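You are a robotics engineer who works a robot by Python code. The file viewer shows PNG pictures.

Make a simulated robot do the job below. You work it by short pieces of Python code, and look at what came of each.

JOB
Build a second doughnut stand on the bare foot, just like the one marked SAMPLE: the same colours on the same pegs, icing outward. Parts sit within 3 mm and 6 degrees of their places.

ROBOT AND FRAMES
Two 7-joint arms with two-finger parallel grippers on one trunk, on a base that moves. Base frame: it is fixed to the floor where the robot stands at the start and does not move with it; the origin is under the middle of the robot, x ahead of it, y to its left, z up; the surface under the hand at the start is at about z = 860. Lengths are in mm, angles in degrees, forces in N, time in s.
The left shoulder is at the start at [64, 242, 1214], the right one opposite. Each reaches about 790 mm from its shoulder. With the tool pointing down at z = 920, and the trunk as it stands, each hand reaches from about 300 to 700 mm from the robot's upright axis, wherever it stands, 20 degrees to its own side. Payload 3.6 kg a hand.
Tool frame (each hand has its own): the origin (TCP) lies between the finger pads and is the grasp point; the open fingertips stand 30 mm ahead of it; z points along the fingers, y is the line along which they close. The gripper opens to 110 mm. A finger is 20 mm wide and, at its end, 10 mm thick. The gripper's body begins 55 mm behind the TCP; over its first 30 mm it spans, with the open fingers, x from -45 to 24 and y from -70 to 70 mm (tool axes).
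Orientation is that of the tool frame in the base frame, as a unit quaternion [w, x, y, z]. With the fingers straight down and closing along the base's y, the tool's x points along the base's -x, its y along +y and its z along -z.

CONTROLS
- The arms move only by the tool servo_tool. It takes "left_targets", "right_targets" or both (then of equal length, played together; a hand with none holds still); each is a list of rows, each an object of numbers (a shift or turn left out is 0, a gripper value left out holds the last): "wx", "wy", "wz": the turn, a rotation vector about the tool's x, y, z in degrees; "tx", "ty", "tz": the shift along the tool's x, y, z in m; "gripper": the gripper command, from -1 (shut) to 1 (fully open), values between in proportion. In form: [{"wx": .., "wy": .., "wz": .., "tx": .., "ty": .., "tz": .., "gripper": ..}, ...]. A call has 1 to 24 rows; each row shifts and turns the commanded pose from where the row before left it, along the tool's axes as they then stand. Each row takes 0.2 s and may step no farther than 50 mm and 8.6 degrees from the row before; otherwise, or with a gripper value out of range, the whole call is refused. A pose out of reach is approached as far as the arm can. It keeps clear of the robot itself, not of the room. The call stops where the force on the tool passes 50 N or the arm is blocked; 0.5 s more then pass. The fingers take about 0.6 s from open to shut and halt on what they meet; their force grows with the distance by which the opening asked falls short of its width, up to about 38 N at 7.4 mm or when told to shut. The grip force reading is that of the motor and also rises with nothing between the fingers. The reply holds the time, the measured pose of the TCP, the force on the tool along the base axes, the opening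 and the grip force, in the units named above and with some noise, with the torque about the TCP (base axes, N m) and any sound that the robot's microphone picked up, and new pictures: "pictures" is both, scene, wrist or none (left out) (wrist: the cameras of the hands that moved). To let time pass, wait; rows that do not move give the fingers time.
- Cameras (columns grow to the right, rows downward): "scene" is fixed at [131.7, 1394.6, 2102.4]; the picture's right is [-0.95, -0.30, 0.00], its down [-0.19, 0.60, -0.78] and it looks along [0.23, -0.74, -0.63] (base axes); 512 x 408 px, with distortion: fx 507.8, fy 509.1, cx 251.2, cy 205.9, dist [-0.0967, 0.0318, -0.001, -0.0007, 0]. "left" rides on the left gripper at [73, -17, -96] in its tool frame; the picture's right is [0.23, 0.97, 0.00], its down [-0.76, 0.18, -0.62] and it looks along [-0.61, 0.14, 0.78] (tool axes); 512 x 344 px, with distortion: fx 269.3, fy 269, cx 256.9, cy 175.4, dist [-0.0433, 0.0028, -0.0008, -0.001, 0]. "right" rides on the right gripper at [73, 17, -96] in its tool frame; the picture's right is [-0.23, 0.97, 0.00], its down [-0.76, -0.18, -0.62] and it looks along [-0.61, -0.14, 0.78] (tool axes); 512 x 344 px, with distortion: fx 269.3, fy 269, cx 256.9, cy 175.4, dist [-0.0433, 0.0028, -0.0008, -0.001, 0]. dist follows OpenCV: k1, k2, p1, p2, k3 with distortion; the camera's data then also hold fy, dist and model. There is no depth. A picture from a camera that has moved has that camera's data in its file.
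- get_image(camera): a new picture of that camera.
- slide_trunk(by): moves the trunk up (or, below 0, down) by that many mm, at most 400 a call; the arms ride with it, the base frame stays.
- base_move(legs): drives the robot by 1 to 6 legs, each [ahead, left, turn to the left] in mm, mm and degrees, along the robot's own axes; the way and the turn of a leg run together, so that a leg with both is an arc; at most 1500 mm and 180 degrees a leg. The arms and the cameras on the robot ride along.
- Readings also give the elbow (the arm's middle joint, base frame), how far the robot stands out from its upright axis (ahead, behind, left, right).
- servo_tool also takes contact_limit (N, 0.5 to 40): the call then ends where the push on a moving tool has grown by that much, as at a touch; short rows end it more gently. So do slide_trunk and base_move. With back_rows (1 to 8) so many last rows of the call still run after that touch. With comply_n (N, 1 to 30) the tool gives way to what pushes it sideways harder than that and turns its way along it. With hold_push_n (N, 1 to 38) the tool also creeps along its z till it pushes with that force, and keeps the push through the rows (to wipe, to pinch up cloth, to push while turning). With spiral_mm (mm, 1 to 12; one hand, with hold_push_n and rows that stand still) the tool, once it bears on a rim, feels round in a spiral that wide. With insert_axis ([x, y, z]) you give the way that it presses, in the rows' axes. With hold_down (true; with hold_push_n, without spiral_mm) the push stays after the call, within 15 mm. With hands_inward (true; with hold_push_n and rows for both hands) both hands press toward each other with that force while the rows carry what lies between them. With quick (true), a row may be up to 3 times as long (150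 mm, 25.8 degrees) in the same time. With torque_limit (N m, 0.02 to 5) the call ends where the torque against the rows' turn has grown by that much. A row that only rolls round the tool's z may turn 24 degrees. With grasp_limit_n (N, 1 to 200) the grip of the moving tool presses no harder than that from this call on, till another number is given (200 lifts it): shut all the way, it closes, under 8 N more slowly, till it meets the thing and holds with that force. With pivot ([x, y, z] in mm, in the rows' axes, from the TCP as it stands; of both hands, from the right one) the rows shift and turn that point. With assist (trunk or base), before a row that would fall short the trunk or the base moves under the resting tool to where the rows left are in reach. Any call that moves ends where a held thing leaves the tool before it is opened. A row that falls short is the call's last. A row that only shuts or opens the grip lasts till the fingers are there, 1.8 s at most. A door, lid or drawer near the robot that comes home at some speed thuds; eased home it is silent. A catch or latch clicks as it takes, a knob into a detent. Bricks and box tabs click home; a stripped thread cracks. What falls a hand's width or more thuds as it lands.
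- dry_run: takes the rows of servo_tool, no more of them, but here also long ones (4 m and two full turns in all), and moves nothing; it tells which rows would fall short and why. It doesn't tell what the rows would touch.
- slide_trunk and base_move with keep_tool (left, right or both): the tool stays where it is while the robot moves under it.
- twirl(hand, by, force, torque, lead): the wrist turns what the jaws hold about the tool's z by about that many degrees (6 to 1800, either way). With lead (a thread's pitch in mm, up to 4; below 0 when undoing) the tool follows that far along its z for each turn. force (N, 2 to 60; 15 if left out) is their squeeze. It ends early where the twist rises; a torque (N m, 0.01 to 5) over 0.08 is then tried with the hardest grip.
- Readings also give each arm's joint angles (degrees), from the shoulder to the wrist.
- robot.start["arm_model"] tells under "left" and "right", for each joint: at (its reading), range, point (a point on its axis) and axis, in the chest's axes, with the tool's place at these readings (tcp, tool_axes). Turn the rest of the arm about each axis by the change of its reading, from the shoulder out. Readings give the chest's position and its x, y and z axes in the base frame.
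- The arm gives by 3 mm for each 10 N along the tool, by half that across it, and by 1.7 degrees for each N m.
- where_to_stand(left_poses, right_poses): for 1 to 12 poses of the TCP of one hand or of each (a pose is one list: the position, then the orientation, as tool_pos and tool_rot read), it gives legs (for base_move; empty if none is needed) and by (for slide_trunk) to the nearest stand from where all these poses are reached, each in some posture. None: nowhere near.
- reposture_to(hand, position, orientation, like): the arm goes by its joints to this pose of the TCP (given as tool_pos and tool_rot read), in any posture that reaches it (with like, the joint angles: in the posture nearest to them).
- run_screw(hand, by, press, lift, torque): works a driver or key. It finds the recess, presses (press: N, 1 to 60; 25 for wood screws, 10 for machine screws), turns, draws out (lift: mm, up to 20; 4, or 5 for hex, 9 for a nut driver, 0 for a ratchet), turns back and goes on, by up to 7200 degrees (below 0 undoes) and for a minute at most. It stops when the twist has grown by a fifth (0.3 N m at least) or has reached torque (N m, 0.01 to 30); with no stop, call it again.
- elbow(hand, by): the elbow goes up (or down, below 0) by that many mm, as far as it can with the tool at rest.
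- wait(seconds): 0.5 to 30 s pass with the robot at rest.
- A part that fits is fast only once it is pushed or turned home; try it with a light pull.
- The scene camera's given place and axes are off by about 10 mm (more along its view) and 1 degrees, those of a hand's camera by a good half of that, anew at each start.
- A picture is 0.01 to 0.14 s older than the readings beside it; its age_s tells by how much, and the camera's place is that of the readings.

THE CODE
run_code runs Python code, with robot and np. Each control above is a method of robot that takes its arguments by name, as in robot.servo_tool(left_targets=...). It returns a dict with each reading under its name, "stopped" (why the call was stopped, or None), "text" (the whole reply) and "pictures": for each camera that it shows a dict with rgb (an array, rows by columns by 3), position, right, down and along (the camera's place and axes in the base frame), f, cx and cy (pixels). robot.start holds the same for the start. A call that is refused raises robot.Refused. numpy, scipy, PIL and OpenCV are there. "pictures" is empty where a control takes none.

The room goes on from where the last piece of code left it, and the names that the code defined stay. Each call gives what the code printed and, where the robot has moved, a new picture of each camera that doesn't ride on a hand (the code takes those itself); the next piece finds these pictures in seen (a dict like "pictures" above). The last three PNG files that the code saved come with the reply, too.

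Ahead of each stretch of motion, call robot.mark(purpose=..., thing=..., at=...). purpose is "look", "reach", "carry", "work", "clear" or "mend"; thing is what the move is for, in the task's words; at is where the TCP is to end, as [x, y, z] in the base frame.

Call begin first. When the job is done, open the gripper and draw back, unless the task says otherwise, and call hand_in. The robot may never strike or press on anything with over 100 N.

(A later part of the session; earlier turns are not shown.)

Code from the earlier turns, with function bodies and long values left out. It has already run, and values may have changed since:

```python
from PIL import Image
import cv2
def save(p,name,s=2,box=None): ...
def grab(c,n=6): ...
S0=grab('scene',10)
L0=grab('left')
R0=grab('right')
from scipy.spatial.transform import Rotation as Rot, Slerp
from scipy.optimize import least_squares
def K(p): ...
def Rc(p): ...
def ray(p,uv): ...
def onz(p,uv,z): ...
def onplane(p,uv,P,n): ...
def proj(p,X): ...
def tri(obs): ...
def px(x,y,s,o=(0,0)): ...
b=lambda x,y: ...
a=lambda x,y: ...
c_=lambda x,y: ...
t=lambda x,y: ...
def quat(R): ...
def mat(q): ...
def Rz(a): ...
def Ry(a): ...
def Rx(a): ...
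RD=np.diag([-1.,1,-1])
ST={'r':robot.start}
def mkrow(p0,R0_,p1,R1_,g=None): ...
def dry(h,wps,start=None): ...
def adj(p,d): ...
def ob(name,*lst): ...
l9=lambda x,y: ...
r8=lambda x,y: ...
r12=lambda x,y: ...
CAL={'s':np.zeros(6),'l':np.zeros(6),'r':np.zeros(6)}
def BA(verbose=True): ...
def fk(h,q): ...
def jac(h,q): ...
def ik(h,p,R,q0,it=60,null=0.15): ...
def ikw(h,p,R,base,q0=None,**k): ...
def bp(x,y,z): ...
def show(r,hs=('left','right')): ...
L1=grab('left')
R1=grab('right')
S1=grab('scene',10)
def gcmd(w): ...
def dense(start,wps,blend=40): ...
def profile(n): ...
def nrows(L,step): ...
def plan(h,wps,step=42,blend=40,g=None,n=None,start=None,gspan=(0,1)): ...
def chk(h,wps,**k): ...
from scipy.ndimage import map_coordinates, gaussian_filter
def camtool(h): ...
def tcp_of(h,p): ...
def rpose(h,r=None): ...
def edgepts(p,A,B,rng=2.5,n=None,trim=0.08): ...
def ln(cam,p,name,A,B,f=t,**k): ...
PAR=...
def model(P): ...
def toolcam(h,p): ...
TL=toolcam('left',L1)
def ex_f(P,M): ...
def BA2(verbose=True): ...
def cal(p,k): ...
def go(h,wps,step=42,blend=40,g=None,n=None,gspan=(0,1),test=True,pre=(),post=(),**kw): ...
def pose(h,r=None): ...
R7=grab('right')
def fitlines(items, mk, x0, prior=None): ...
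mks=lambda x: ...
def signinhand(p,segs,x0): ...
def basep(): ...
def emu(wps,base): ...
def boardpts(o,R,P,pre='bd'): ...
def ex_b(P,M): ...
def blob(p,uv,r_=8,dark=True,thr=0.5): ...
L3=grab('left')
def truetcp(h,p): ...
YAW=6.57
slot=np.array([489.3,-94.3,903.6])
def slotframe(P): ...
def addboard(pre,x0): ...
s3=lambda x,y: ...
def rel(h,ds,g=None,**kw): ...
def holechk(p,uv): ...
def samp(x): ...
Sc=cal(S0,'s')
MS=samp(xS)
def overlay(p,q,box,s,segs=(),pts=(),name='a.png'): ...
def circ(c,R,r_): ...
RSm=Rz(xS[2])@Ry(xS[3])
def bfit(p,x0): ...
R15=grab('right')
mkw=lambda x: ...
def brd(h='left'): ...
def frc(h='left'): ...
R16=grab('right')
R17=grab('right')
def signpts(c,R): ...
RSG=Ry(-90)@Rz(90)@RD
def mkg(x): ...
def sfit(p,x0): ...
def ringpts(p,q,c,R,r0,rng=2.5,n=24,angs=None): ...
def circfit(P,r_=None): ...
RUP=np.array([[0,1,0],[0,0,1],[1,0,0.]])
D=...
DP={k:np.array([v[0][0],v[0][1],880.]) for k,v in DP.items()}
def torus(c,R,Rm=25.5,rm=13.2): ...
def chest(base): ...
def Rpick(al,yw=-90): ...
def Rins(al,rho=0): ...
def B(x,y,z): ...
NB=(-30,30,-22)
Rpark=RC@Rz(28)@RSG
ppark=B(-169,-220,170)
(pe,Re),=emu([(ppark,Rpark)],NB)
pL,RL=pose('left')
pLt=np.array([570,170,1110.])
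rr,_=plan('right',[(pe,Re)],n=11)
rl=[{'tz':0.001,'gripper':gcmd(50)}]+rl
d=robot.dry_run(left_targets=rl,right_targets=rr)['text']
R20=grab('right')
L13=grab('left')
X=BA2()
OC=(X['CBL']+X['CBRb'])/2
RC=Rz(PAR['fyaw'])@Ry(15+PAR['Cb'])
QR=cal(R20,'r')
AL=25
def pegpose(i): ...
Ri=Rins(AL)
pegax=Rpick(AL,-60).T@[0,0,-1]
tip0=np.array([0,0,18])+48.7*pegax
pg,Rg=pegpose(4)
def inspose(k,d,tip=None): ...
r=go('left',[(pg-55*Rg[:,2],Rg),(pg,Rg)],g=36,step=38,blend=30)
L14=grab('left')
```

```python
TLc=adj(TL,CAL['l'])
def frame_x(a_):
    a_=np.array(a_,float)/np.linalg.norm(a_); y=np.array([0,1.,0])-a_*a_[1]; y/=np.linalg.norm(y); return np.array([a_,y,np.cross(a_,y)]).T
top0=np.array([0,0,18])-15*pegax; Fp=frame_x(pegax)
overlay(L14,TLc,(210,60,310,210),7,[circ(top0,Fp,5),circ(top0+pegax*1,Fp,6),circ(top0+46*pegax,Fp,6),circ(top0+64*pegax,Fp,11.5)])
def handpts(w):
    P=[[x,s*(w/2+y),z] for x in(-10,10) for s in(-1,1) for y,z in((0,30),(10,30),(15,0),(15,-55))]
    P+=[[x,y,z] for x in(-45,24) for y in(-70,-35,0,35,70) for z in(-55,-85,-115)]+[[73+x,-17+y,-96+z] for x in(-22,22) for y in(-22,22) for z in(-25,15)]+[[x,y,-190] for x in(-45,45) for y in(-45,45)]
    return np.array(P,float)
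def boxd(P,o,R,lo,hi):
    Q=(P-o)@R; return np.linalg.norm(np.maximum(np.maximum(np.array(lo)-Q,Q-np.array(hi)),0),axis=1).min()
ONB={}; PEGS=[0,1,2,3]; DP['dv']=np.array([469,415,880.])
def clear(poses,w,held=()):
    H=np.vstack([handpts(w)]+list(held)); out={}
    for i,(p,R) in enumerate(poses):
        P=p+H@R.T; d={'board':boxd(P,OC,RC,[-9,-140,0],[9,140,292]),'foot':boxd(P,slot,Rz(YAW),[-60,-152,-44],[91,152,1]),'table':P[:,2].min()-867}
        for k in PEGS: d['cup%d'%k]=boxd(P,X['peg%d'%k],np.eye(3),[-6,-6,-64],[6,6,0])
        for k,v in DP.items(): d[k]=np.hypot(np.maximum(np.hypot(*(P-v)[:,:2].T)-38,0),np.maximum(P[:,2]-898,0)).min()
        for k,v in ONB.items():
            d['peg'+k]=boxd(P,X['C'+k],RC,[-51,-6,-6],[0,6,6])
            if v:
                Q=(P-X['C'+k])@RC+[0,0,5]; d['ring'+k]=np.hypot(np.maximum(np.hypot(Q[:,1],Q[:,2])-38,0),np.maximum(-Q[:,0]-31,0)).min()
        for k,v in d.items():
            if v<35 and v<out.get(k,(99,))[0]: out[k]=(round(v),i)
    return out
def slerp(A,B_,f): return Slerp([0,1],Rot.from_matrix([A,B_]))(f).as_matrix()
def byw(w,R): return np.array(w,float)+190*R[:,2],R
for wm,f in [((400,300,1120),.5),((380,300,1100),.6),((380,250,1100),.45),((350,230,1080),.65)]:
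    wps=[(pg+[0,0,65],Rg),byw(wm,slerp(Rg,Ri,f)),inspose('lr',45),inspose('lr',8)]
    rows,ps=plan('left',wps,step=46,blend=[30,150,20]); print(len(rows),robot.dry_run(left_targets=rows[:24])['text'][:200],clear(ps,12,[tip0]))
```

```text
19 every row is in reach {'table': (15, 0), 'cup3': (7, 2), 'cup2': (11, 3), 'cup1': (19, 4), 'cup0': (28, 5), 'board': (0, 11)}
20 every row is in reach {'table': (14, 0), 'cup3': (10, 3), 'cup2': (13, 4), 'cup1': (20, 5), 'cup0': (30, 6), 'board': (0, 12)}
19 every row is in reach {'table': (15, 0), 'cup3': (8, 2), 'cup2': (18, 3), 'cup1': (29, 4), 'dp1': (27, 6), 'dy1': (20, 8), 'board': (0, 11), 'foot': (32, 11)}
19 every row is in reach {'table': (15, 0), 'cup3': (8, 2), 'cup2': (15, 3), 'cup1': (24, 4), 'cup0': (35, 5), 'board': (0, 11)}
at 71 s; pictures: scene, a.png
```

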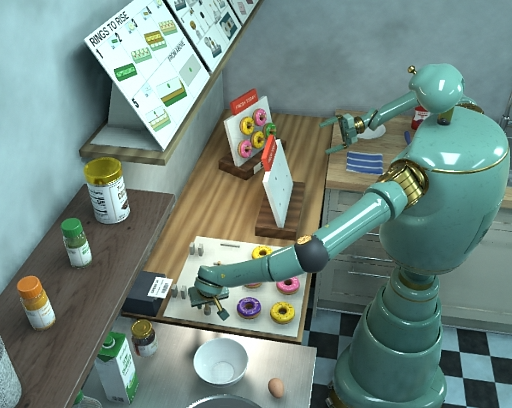

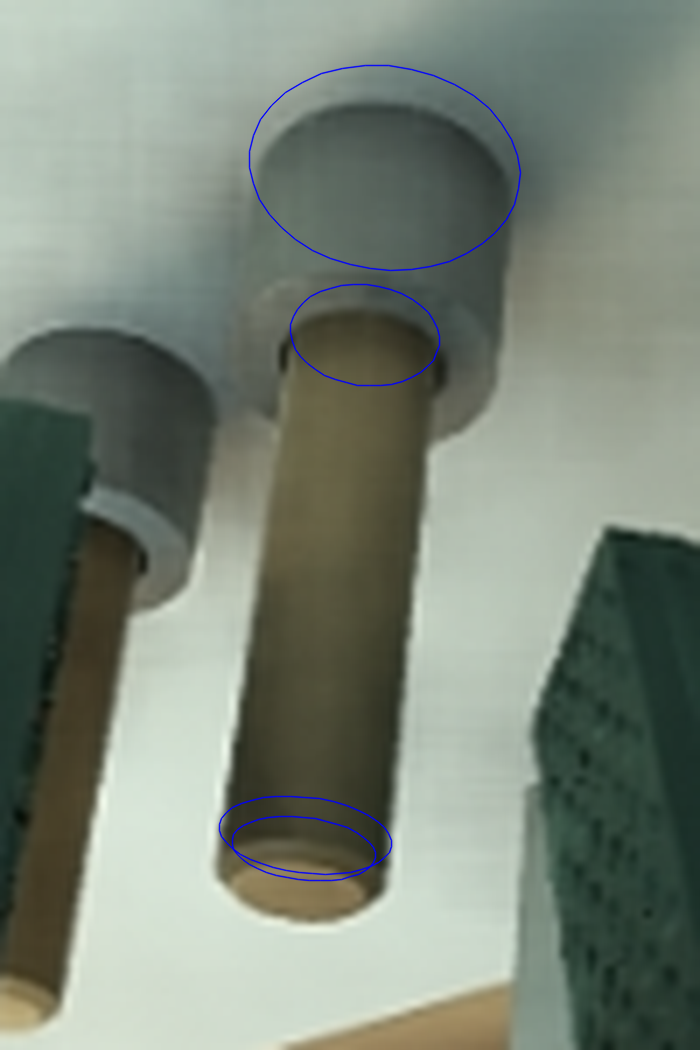

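```python
def byt(P,R,tip): return np.array(P,float)-R@tip,R
for P,f in [(B(-70,170,120),.6),(B(-70,170,120),.75),(B(-70,170,120),.9),(B(-90,170,130),.6),(B(-90,170,130),.75)]:
    wps=[(pg+[0,0,85],Rg),byt(P,slerp(Rg,Ri,f),tip0),inspose('lr',35),inspose('lr',8)]
    rows,ps=plan('left',wps,step=46,blend=[35,110,15]); print(len(rows),robot.dry_run(left_targets=rows[:24])['text'][:200],clear(ps[:-3],12,[tip0]))
```

```text
20 left hand would fall short: row 10, 11, 12, 13 (row 10: joint 4 at its end (1 is at the shoulder); short by 9.0 mm and 1.0 degrees; another posture of the arm reaches the last pose; with assist the ro {'table': (15, 0), 'cup3': (14, 0)}
20 left hand would fall short: row 10, 11, 12, 13 (row 10: joint 4 at its end (1 is at the shoulder); short by 23.0 mm and 3.0 degrees; another posture of the arm reaches the last pose; with assist the r {'table': (15, 0), 'cup3': (14, 0)}
20 left hand would fall short: row 10, 11, 12, 13 (row 10: joint 4 at its end (1 is at the shoulder); short by 24.0 mm and 4.0 degrees; another posture of the arm reaches the last pose; with assist the r {'table': (15, 0), 'cup3': (14, 0)}
21 left hand would fall short: row 10, 11, 12, 13, 14 (row 10: joint 4 at its end (1 is at the shoulder); short by 12.0 mm and 1.0 degrees; another posture of the arm reaches the last pose; with assist t {'table': (14, 0), 'cup3': (14, 0)}
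21 left hand would fall short: row 10, 11, 12, 13, 14 (row 10: joint 4 at its end (1 is at the shoulder); short by 24.0 mm and 3.0 degrees; another posture of the arm reaches the last pose; with assist t {'table': (14, 0), 'cup3': (14, 0)}
at 71 s; pictures: scene
```

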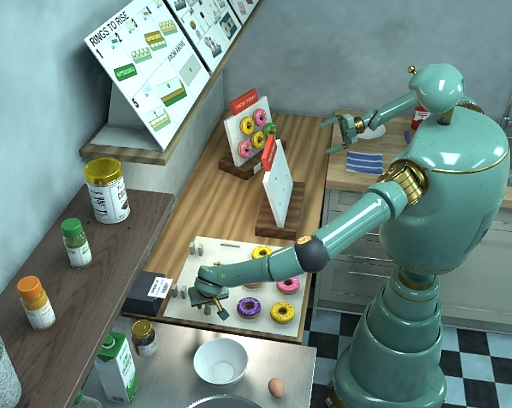

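```python
for P,f in [(B(-55,150,80),.6),(B(-55,150,80),.8),(B(-55,150,80),1),(B(-75,150,75),.6),(B(-75,150,75),.8),(B(-75,150,75),1)]:
  for k in ('lr','ul'):
    wps=[(pg+[0,0,85],Rg),byt(P,slerp(Rg,Ri,f),tip0),inspose(k,35),inspose(k,8)]
    rows,ps=plan('left',wps,step=46,blend=[35,90,15]); print(k,f,len(rows),robot.dry_run(left_targets=rows[:24])['text'][:140],clear(ps[2:-3],12,[tip0]))
```

```text
lr 0.6 20 every row is in reach {'cup3': (28, 1)}
ul 0.6 19 every row is in reach {'cup3': (27, 1)}
lr 0.8 20 every row is in reach {'cup3': (26, 1)}
ul 0.8 18 every row is in reach {'cup3': (26, 1)}
lr 1 20 every row is in reach {'cup3': (25, 1)}
ul 1 18 every row is in reach {'cup3': (25, 1)}
lr 0.6 20 left hand would fall short: row 11, 12 (row 11: joint 4 at its end (1 is at the shoulder); short by 12.0 mm and 1.0 degrees; another posture {'cup3': (28, 0)}
ul 0.6 19 left hand would fall short: row 11, 12, 13 (row 11: joint 4 at its end (1 is at the shoulder); short by 6.0 mm and 1.0 degrees; another post {'cup3': (28, 0)}
lr 0.8 21 left hand would fall short: row 12 (row 12: joint 4 at its end (1 is at the shoulder); short by 22.0 mm and 3.0 degrees; another posture of  {'cup3': (27, 1)}
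ul 0.8 18 every row is in reach {'cup3': (28, 1)}
lr 1 21 every row is in reach {'cup3': (25, 1)}
ul 1 19 every row is in reach {'cup3': (25, 1)}
at 71 s; pictures: scene
```

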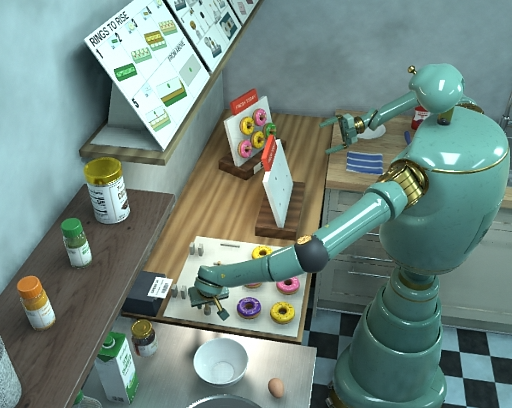

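```python
r=show(robot.servo_tool(left_targets=[{'gripper':-1}],grasp_limit_n=25),('left',))
assert 9<r['left_gripper_width']<14
L15=grab('left',3); save(L15,'c.png',6,(200,60,320,210))
tp,tR=pose('left'); ax_=tR.T@[0,0,-1]; print('axis',ax_*100)
robot.mark(purpose='carry',thing='peg',at=list(inspose('lr',-14)[0]))
via=byt(B(-50,150,80),slerp(Rg,Ri,.9),tip0)
r=go('left',[(tp+[0,0,85],tR),via,inspose('lr',35),inspose('lr',7)],step=44,blend=[35,90,15])
L16=grab('left');R21=grab('right'); save(L16,'a.png',3); save(R21,'b.png',3)
```

```text
t 72.6 stopped: None
  left [586.6, 466.0, 930.5] [0.195, 0.439, 0.872, -0.098] F [-1.6, 0.1, 0.0] T [-0.01, 0.01, 0.03] w 11.2 gf 25.8 q [ 47.  77. -70.  55. 141. -60. -56.] el [ 282.  487. 1231.]
  extra {'left_mean force': [0.03, 0.2, -0.05], 'right_mean force': [-0.05, -0.05, -0.04], "left joints allow a turn about the tool's z of": [120.0, -230.0]}
axis [42.6 -0.  90.5]
t 77.3 stopped: None
  left [438.8, -183.7, 987.3] [0.518, 0.617, 0.498, 0.321] F [-0.2, -0.5, 0.8] T [0.01, 0.01, 0.03] w 11.2 gf 26.2 q [  54.    7.  -92.   88.    6. -103.   46.] el [ 322.  156. 1091.]
  extra {"left joints allow a turn about the tool's z of": [270.0, -170.0]}
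at 77 s; pictures: scene, c.png, a.png, b.png
```

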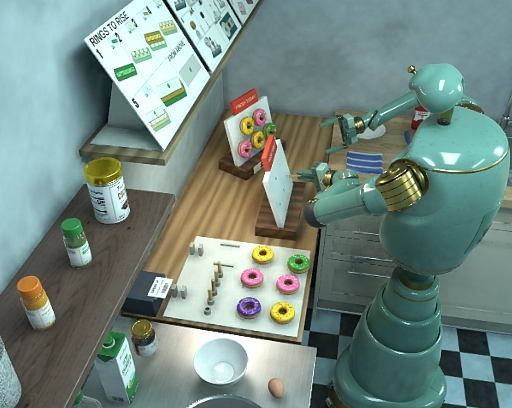

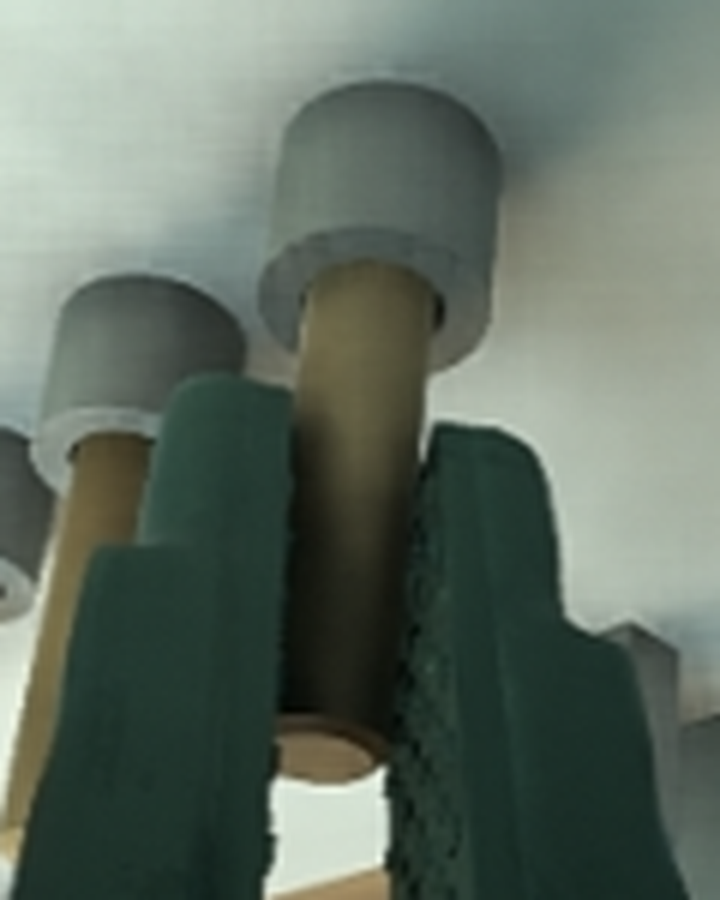

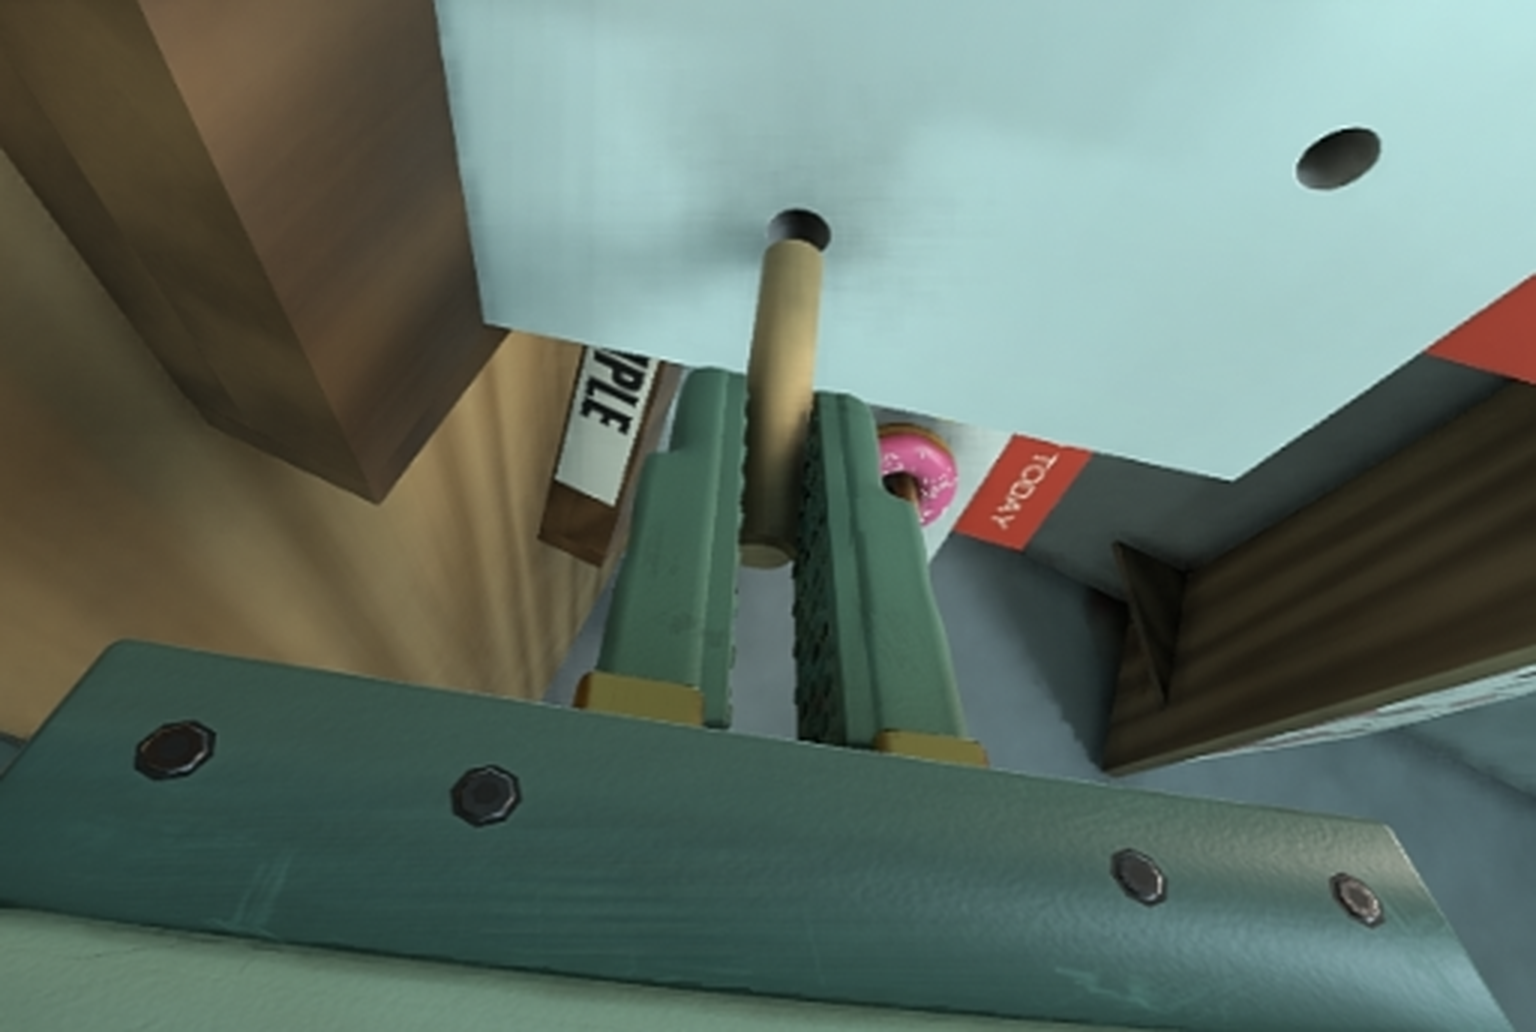

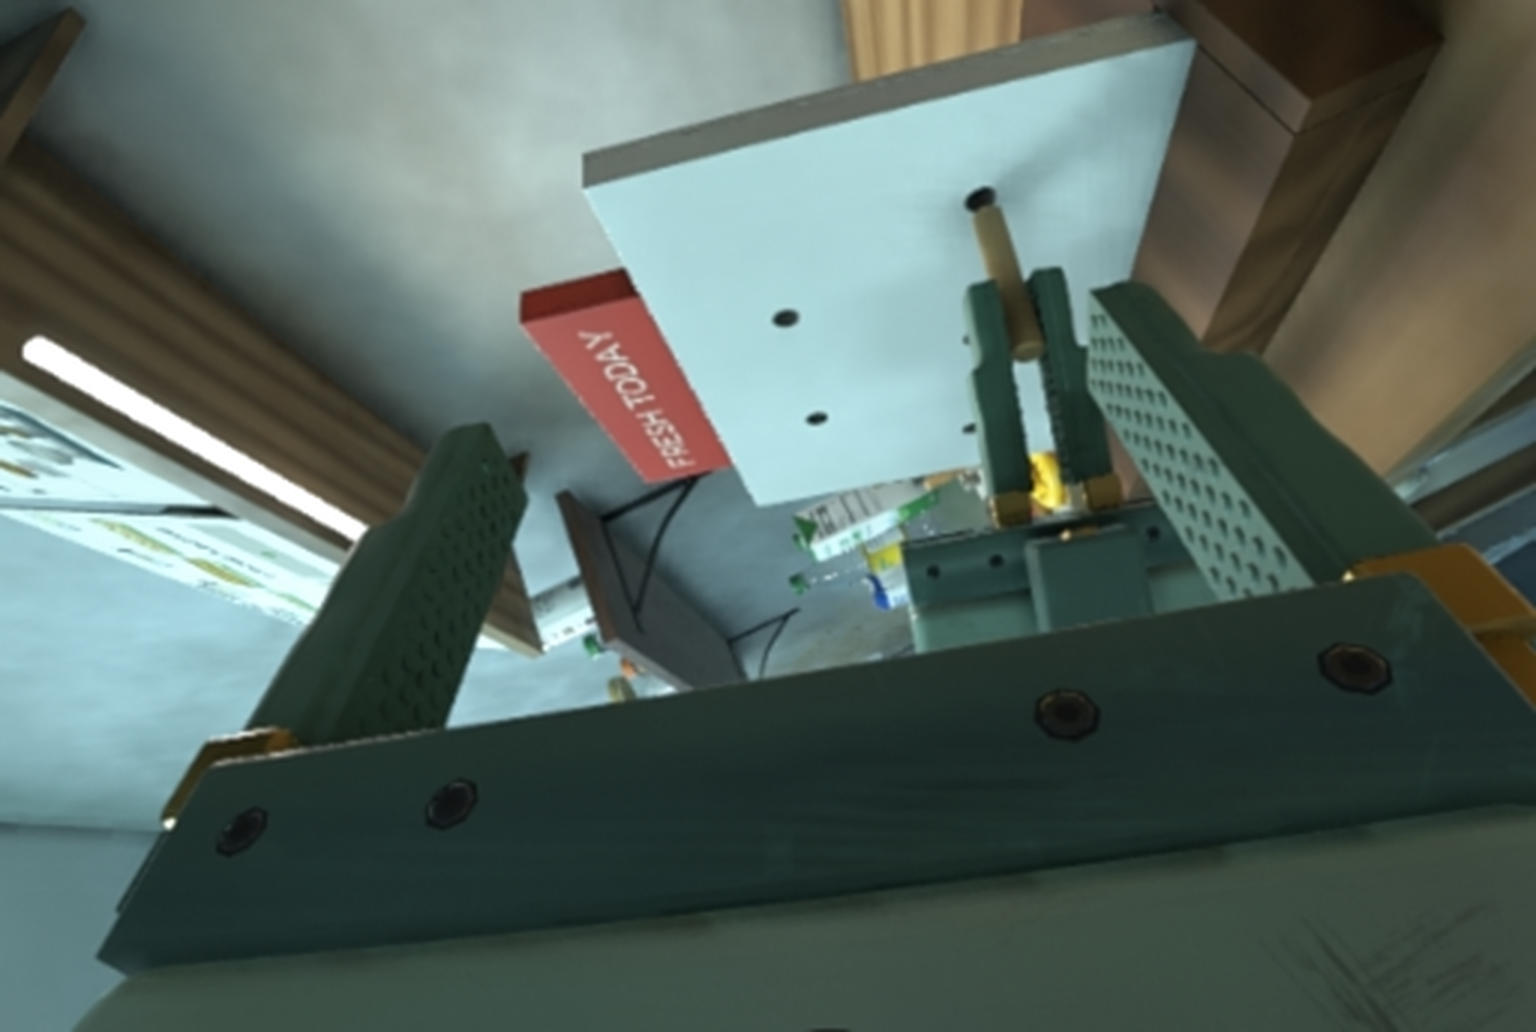

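```python
from scipy.spatial import ConvexHull
def shifted(q,d): q=dict(q); q['position']=q['position']+d; return q
def search(p,C,N,rng):
    im=gaussian_filter(p['rgb'].astype(float),(0.6,0.6,0)); ts=np.arange(-rng-2,rng+2.01,0.1); out=[];G=[]
    for c,nn in zip(C,N):
        q=c+ts[:,None]*nn; prof=np.stack([map_coordinates(im[...,ch],[q[:,1],q[:,0]],order=1,mode='nearest') for ch in range(3)],1)
        g=np.linalg.norm(gaussian_filter(prof,(5,0),order=(1,0)),axis=1); i=np.argmax(g*(np.abs(ts)<=rng))
        w=np.clip(g-0.5*g[i],0,None)*(np.abs(ts-ts[i])<1.8); out.append(c+nn*(w@ts)/w.sum());G.append(g[i])
    return np.array(out)
def regcam(p,q,k,angs,others=()):
    d=np.zeros(3)
    for rng in (3.,1.2):
        ds=[]
        for kk,an in [(k,angs)]+[(o,None) for o in others]:
            if kk is None: continue
            x,e=circfit(ringpts(p,shifted(q,d),X['C'+kk],RC,6.1,rng=rng,angs=an),6.1 if an is not None else None); ds.append(x[:2])
        m=np.mean(ds,0); d=d-RC@[0,m[0],m[1]]
    return shifted(q,d),RC.T@d,np.array(ds)
TH=np.linspace(0,2*np.pi,48,endpoint=False); CS=np.stack([np.cos(TH),np.sin(TH)],1)
def pegsurf(k,x,L=26):
    R=RC@Rz(x[3])@Ry(x[4]); c=X['C'+k]+RC@x[:3]
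    return np.vstack([c+np.c_[np.full(48,-s),r_*CS]@R.T for s,r_ in ((0,5.),(1,6.),(L,6.))])
def pegfit(k,views,x0,L=24,rngs=(5,2,1.5),sig=(20,20,20,1.,.3),verbose=True):
    x=np.array(list(x0)+[0,0],float); x00=x.copy(); x00[5:]=0
    for rng in rngs:
        E=[]
        for p,q in views:
            uv=proj(q,pegsurf(k,x,L)); h=ConvexHull(uv).vertices; C=[];N=[]; acc=0
            for i,j in zip(h,np.roll(h,-1)):
                if i>=96 and j>=96: continue
                d=uv[j]-uv[i]; l=np.linalg.norm(d)
                while acc<l: C.append(uv[i]+d*acc/l); N.append(np.array([d[1],-d[0]])/l); acc+=1.5
                acc-=l
            C=np.array(C);N=np.array(N); E.append((q,search(p,C,N,rng if len(E)==0 else min(rng,3)),N))
        def f(x):
            res=[]
            for i,(q,e,N) in enumerate(E): res+=list(((e*N).sum(1)-(N@proj(q,pegsurf(k,x,L)).T).max(1)-x[5+i])/0.5)
            return np.r_[res,(x-x00)/np.r_[sig,.2,.2]]
        s=least_squares(f,x,loss='soft_l1',f_scale=0.7); x=s.x
    if verbose:
        with np.printoptions(precision=2): print('tip rel hole',x[:3],'yaw,pitch',x[3:5],'bias',x[5:],'med',np.median(np.abs(s.fun))*.5)
    return x[:5]
def montage(items,name='a.png'):
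    ims=[]
    for p,q,c,hw,s,segs in items:
        u=np.round(proj(q,c)).astype(int); overlay(p,q,(u[0]-hw,u[1]-hw,u[0]+hw,u[1]+hw),s,segs,name='/tmp/_o.jpg'); ims.append(np.array(Image.open('/tmp/_o.jpg')))
    H=max(i.shape[0] for i in ims); Image.fromarray(np.hstack([np.pad(i,((0,H-i.shape[0]),(0,0),(0,0))) for i in ims])).save(name)
def measure_peg(k,tip,others):
    Lp=grab('left');Rp=grab('right')
    ql,dl,e1=regcam(Lp,cal(Lp,'l'),k,np.linspace(-85,85,18))
    qr,dr,e2=regcam(Rp,QR,k,np.linspace(100,260,12),others)
    tp,tR=truetcp('left',Lp); x0=np.r_[RC.T@(tp+tR@tip-X['C'+k])+dl,0,0]; a_=RC.T@pose('left')[1]@pegax; x0[3]=np.degrees(a_[1]);x0[4]=-np.degrees(a_[2])
    with np.printoptions(precision=2): print('reg',dl,dr,e2.ravel(),'pred',x0)
    x=pegfit(k,[(Lp,ql),(Rp,qr)],x0)
    S=pegsurf(k,x); segs=[circ(X['C'+k],RC,6.1),S[48:96],S[96:]]
    montage([(Lp,ql,X['C'+k]-10*RC[:,0],35,10,segs),(Rp,qr,X['C'+k]-10*RC[:,0],25,14,segs)])
    tipn=tR.T@(X['C'+k]+RC@(x[:3]-dl)-tp); print('tip in tool',tipn)
    return x,tipn
x,tipn=measure_peg('lr',tip0-2*pegax,['ur','ul'])
```

```text
reg [ 0.    0.63 -0.23] [0.   1.48 0.58] [ 0.65  0.45 -0.12 -0.16 -0.59 -0.18] pred [-8.23 -0.03 -0.51  0.1   0.19]
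tip rel hole [-7.23  0.24 -0.55] yaw,pitch [-0.06  0.15] bias [-0.26 -0.51] med 0.09370047795442005
tip in tool [20.4 -0.  61.1]
at 77 s; pictures: a.png
```

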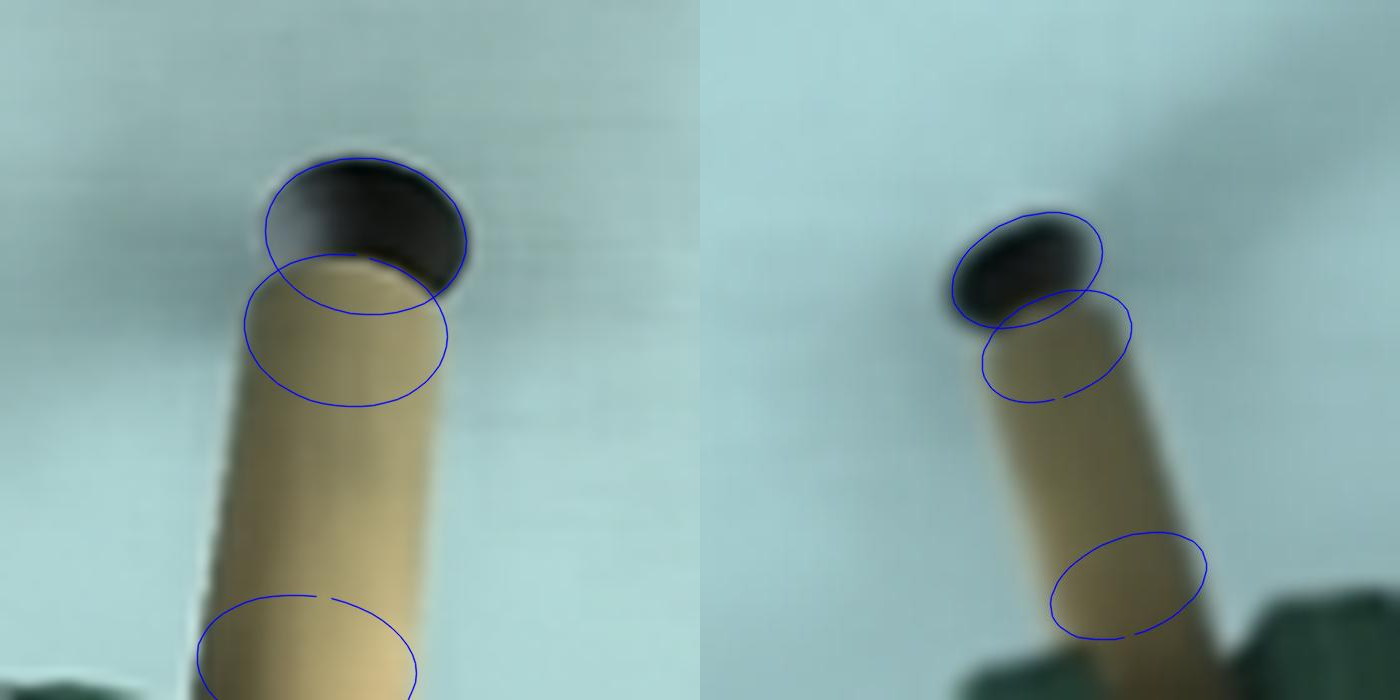

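```python
def tippos(k,tip):
    p,R=pose('left'); F=ST['r'].get('left_mean force',ST['r']['left_wrist_force']); v=RC.T@(p+R@tip-X['C'+k]); print('  tip',v,'F',RC.T@np.array(F)); return v
def views(k,name='a.png'):
    Lp=grab('left',3);Rp=grab('right',3); segs=[circ(X['C'+k],RC,6.1),circ(X['C'+k]-50*RC[:,0],RC,5)]
    montage([(Lp,cal(Lp,'l'),X['C'+k]-25*RC[:,0],70,5,segs),(Rp,QR,X['C'+k]-25*RC[:,0],50,7,segs)],name); return Lp,Rp
r=rel('left',[RC@[3,0,0.5],RC@[2.5,0,0.1]]+[RC@[2,0,0]]*9,contact_limit=5); tippos('lr',tipn); Lp,Rp=views('lr')
```

```text
t 79.1 stopped: stopped in row 7 (left hand): the force on the tool changed by as much as was asked; the commanded pose now lies on the row's line, as far along as the tool got
  left [449.2, -183.6, 986.0] [0.519, 0.617, 0.498, 0.32] F [0.3, -1.2, -1.4] T [0.02, 0.01, -0.1] w 11.2 gf 25.9 q [  54.    7.  -92.   86.    6. -101.   46.] el [ 329.  155. 1097.]
  extra {"left joints allow a turn about the tool's z of": [260.0, -170.0], 'stopped in row 7 (left hand)': "the force on the tool changed by as much as was asked; the commanded pose now lies on the row's line, as far along as the tool got"}
  tip [ 2.  -0.9  0.9] F [ 0.5 -1.2 -1.3]
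at 79 s; pictures: scene, a.png
```

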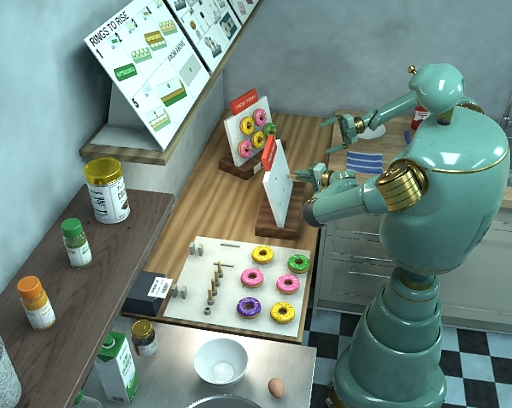

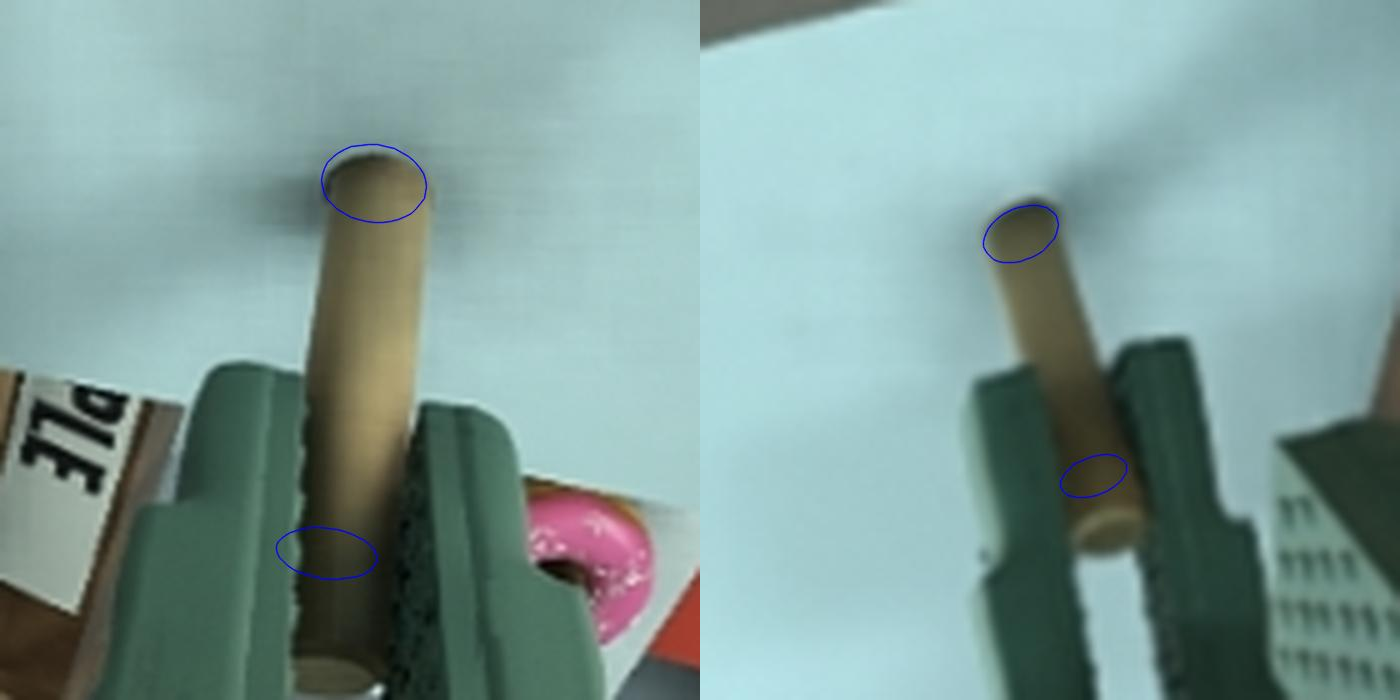

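```python
def standcheck():
    S=grab('scene',6); A=cv2.cvtColor(S1['rgb'][224:243,250:300],cv2.COLOR_RGB2GRAY).astype(np.float32); Bb=cv2.cvtColor(S['rgb'][224:243,250:300],cv2.COLOR_RGB2GRAY).astype(np.float32)
    Rp=grab('right',3); e=edgepts(Rp,t(1444,45),t(1262,355),rng=4); w=np.array([Rz(YAW).T@(onz(QR,u,PAR['zt'])-X['fFR0']) for u in e])
    e=edgepts(Rp,t(582,156),t(845,88),rng=4); w2=np.array([RC.T@(onplane(QR,u,X['CTRb'],RC[:,1])-X['CTRb']) for u in e])
    print('  foot front dx %.1f, board top dx %.1f'%(np.median(w[:,0]),np.median(w2[:,0])))
r=rel('left',[RC@[0.5,-0.3,-0.6]]+[RC@[2,0,0]]*8,contact_limit=8); tippos('lr',tipn); Lp,Rp=views('lr'); standcheck()
```

```text
t 81.2 stopped: None
  left [459.9, -183.1, 982.0] [0.521, 0.616, 0.497, 0.32] F [-6.0, 0.1, 3.3] T [-0.02, -0.09, 0.01] w 11.2 gf 25.5 q [ 55.   8. -92.  84.   5. -98.  46.] el [ 332.  157. 1098.]
  extra {"left joints allow a turn about the tool's z of": [260.0, -170.0]}
  tip [13.1 -0.9  0.2] F [-6.6  0.8  1.5]
  foot front dx 0.7, board top dx 2.9
at 81 s; pictures: scene, a.png
```

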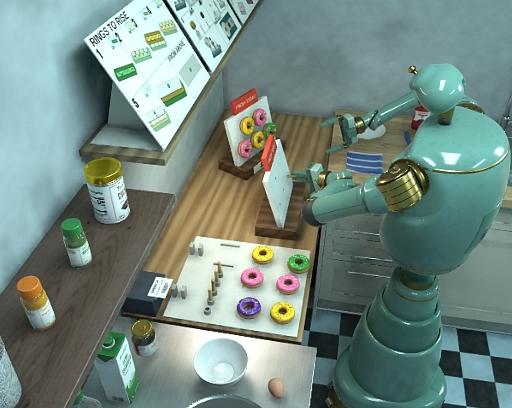

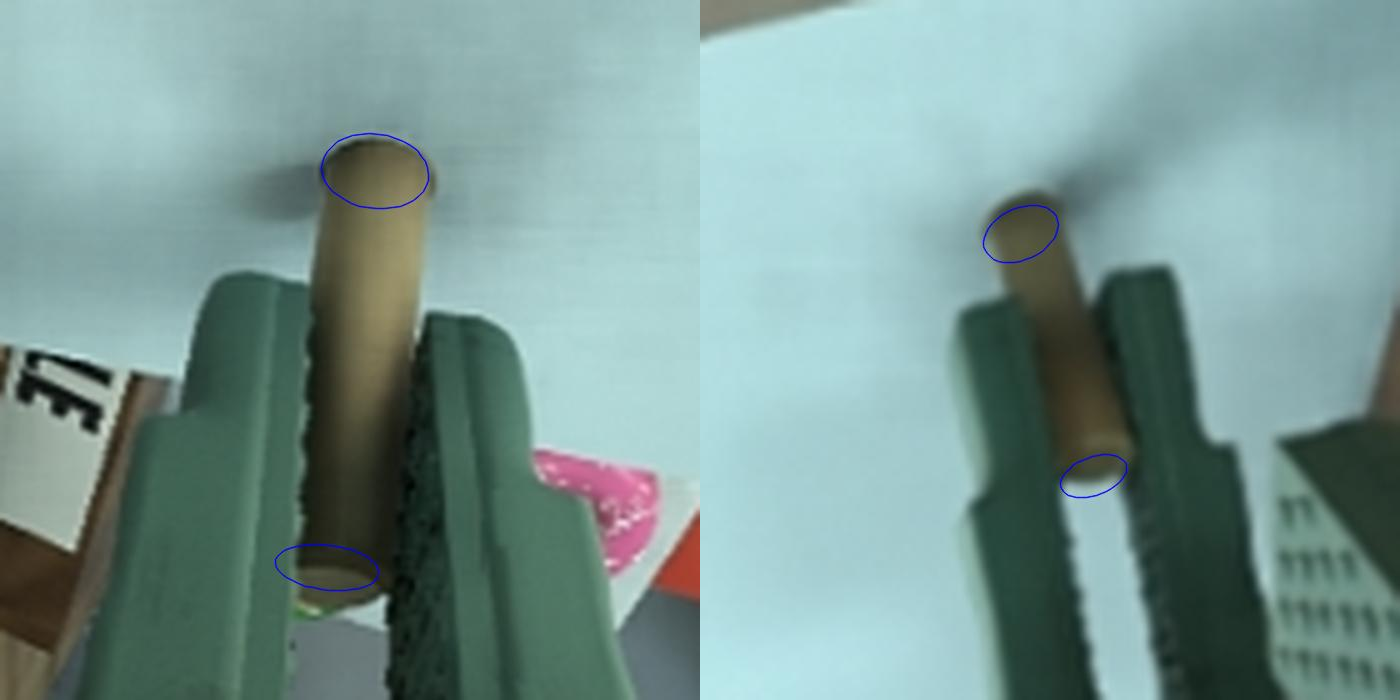

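```python
robot.mark(purpose='work',thing='peg',at=list(inspose('lr',-14)[0]))
r=rel('left',[RC@[1.5,0,0]]*2+[{},{}]); tippos('lr',tipn); Lp,Rp=views('lr'); standcheck()
```

```text
t 82.0 stopped: None
  left [462.5, -183.1, 981.8] [0.521, 0.616, 0.496, 0.321] F [-7.8, -0.4, 5.0] T [0.0, -0.13, 0.01] w 11.2 gf 25.9 q [ 55.   8. -92.  84.   5. -98.  46.] el [ 330.  154. 1099.]
  extra {'left_mean force': [-8.25, 0.14, 4.39], 'right_mean force': [0.46, 0.19, 0.04], "left joints allow a turn about the tool's z of": [260.0, -170.0]}
  tip [16.1 -1.8  0.4] F [-9.1  1.1  1.9]
  foot front dx 2.7, board top dx 5.6
at 82 s; pictures: scene, a.png
```

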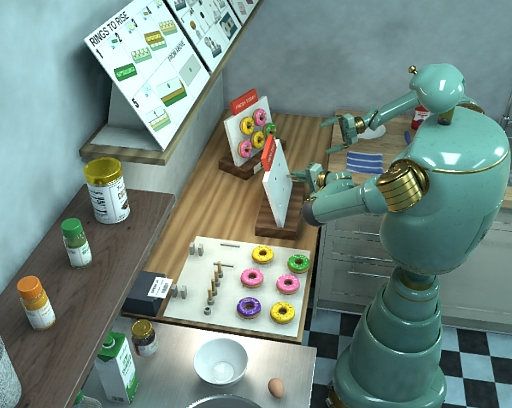

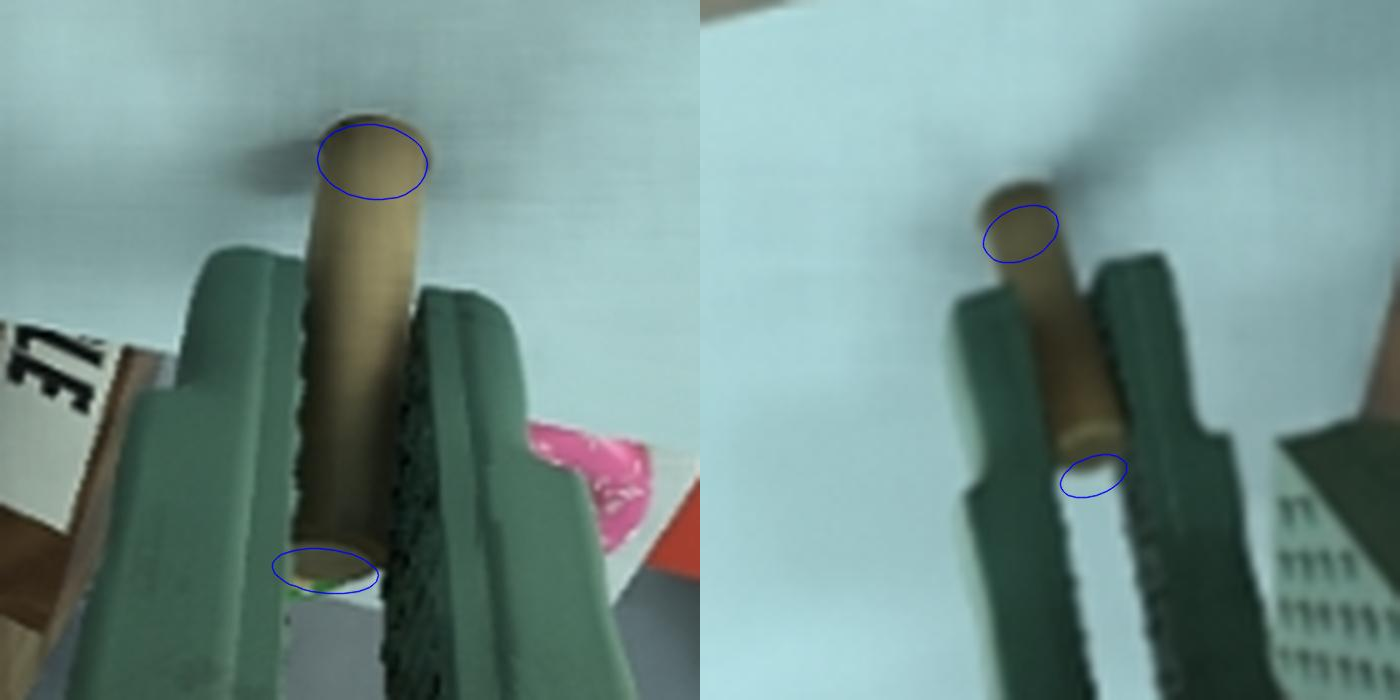

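```python
Lp=grab('left');Rp=grab('right')
Fp=frame_x(pegax)
def indepth(Lp,tip):
    # mouth of the hole along the peg, from the tip
    best=[]
    for d in np.arange(6,18,0.25):
        pass
    c=tip-13*pegax; P=ringpts(Lp,TLc,c,Fp,6.1,rng=3,angs=np.linspace(230,310,9)); return P
overlay(Lp,TLc,(235,70,295,200),9,[circ(tipn-d*pegax,Fp,6.2) for d in (12,14)]+[circ(tipn-d*pegax,Fp,5) for d in (64,)],name='a.png')
q=cal(R15,'r'); h=X['Clr']; montage([(R15,q,h,12,30,[circ(h,RC,6.2),circ(h+14*RC[:,0],RC,6.2)]),(R17,cal(R17,'r'),X['Cur'],12,30,[circ(X['Cur'],RC,6.2),circ(X['Cur']+14*RC[:,0],RC,6.2)])],'b.png')
# sample peg end: right camera and scene camera
e=tri([(cal(R1,'r'),px(55,378,8,(0,190))),(Sc,a(460,683))]); print(RSm.T@(e[0]-MS['bll']),e[1])
print(RSm.T@(onplane(cal(R1,'r'),px(55,378,8,(0,190)),MS['bll'],RSm[:,1])-MS['bll']))
```

```text
[-45.3  -4.1  -0.1] [0.1 0.1]
[-54.4   0.    2.2]
at 82 s; pictures: a.png, b.png
```

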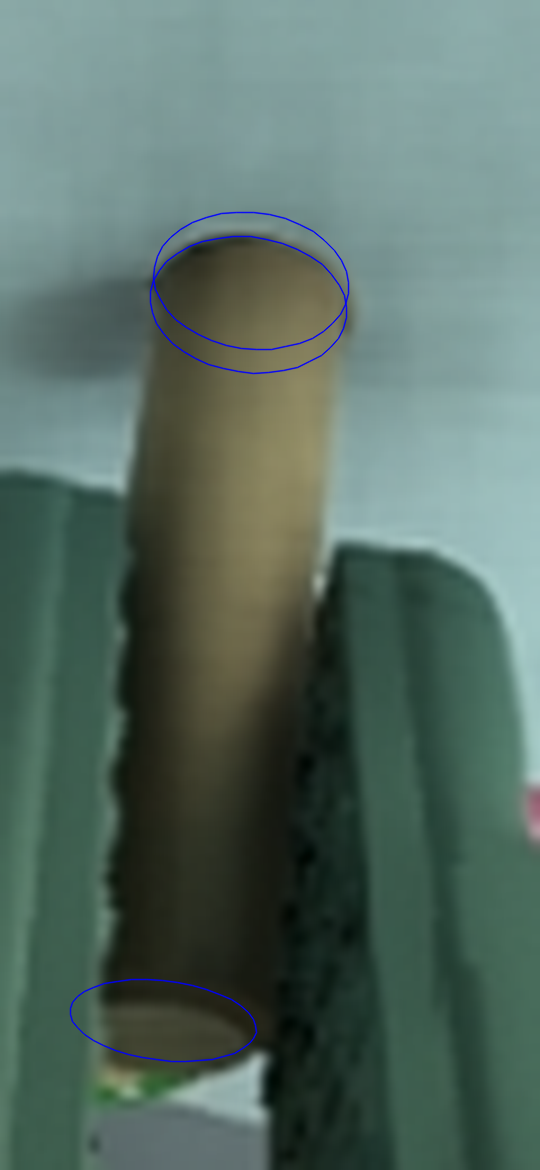

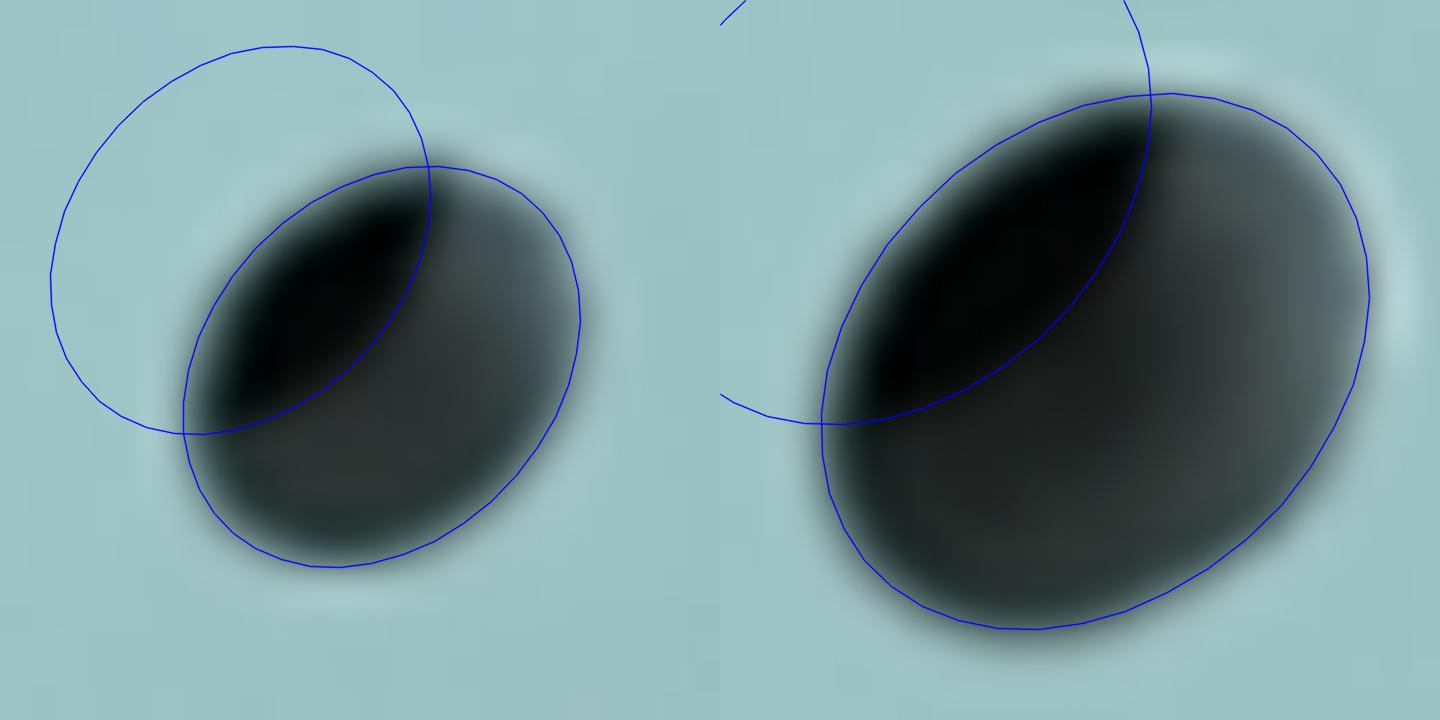

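```python
def mouth(Lp,tip,d0=13):
    an=np.radians(np.linspace(-35,35,9)); Fq=frame_x(pegax); sgn=np.sign((TLc['position']-tip)@Fq[:,2])
    dirs=np.outer(np.sin(an),Fq[:,1])+np.outer(np.cos(an)*sgn,Fq[:,2]); ds=np.arange(d0-8,d0+6,0.1)
    im=gaussian_filter(Lp['rgb'].astype(float),(0.6,0.6,0)); ch=im[...,2]; prof=0
    for v in dirs:
        uv=proj(TLc,tip+6.1*v-np.outer(ds,pegax)); prof=prof+map_coordinates(ch,[uv[:,1],uv[:,0]],order=1)
    g=-gaussian_filter(prof,3,order=1); d=ds[np.argmax(g)]; print('  peg depth %.1f'%d); return d
mouth(Lp,tipn)
r=rel('left',[RC@[-2.4,0,0]]*2+[{},{}]); tippos('lr',tipn); Lp,Rp=views('lr'); standcheck(); mouth(Lp,tipn)
```

```text
peg depth 13.7
t 82.9 stopped: None
  left [462.3, -182.9, 981.7] [0.52, 0.616, 0.497, 0.32] F [-2.1, -1.5, 0.5] T [0.0, 0.02, -0.02] w 11.2 gf 25.6 q [ 55.   8. -92.  84.   5. -98.  45.] el [ 332.  158. 1097.]
  extra {'left_mean force': [-1.6, -1.18, 0.53], 'right_mean force': [0.16, 0.3, -0.24], "left joints allow a turn about the tool's z of": [260.0, -170.0]}
  tip [15.7 -1.7  0.4] F [-1.8 -1.   0. ]
  foot front dx 2.1, board top dx 3.8
  peg depth 13.8
at 83 s; pictures: scene, a.png
```

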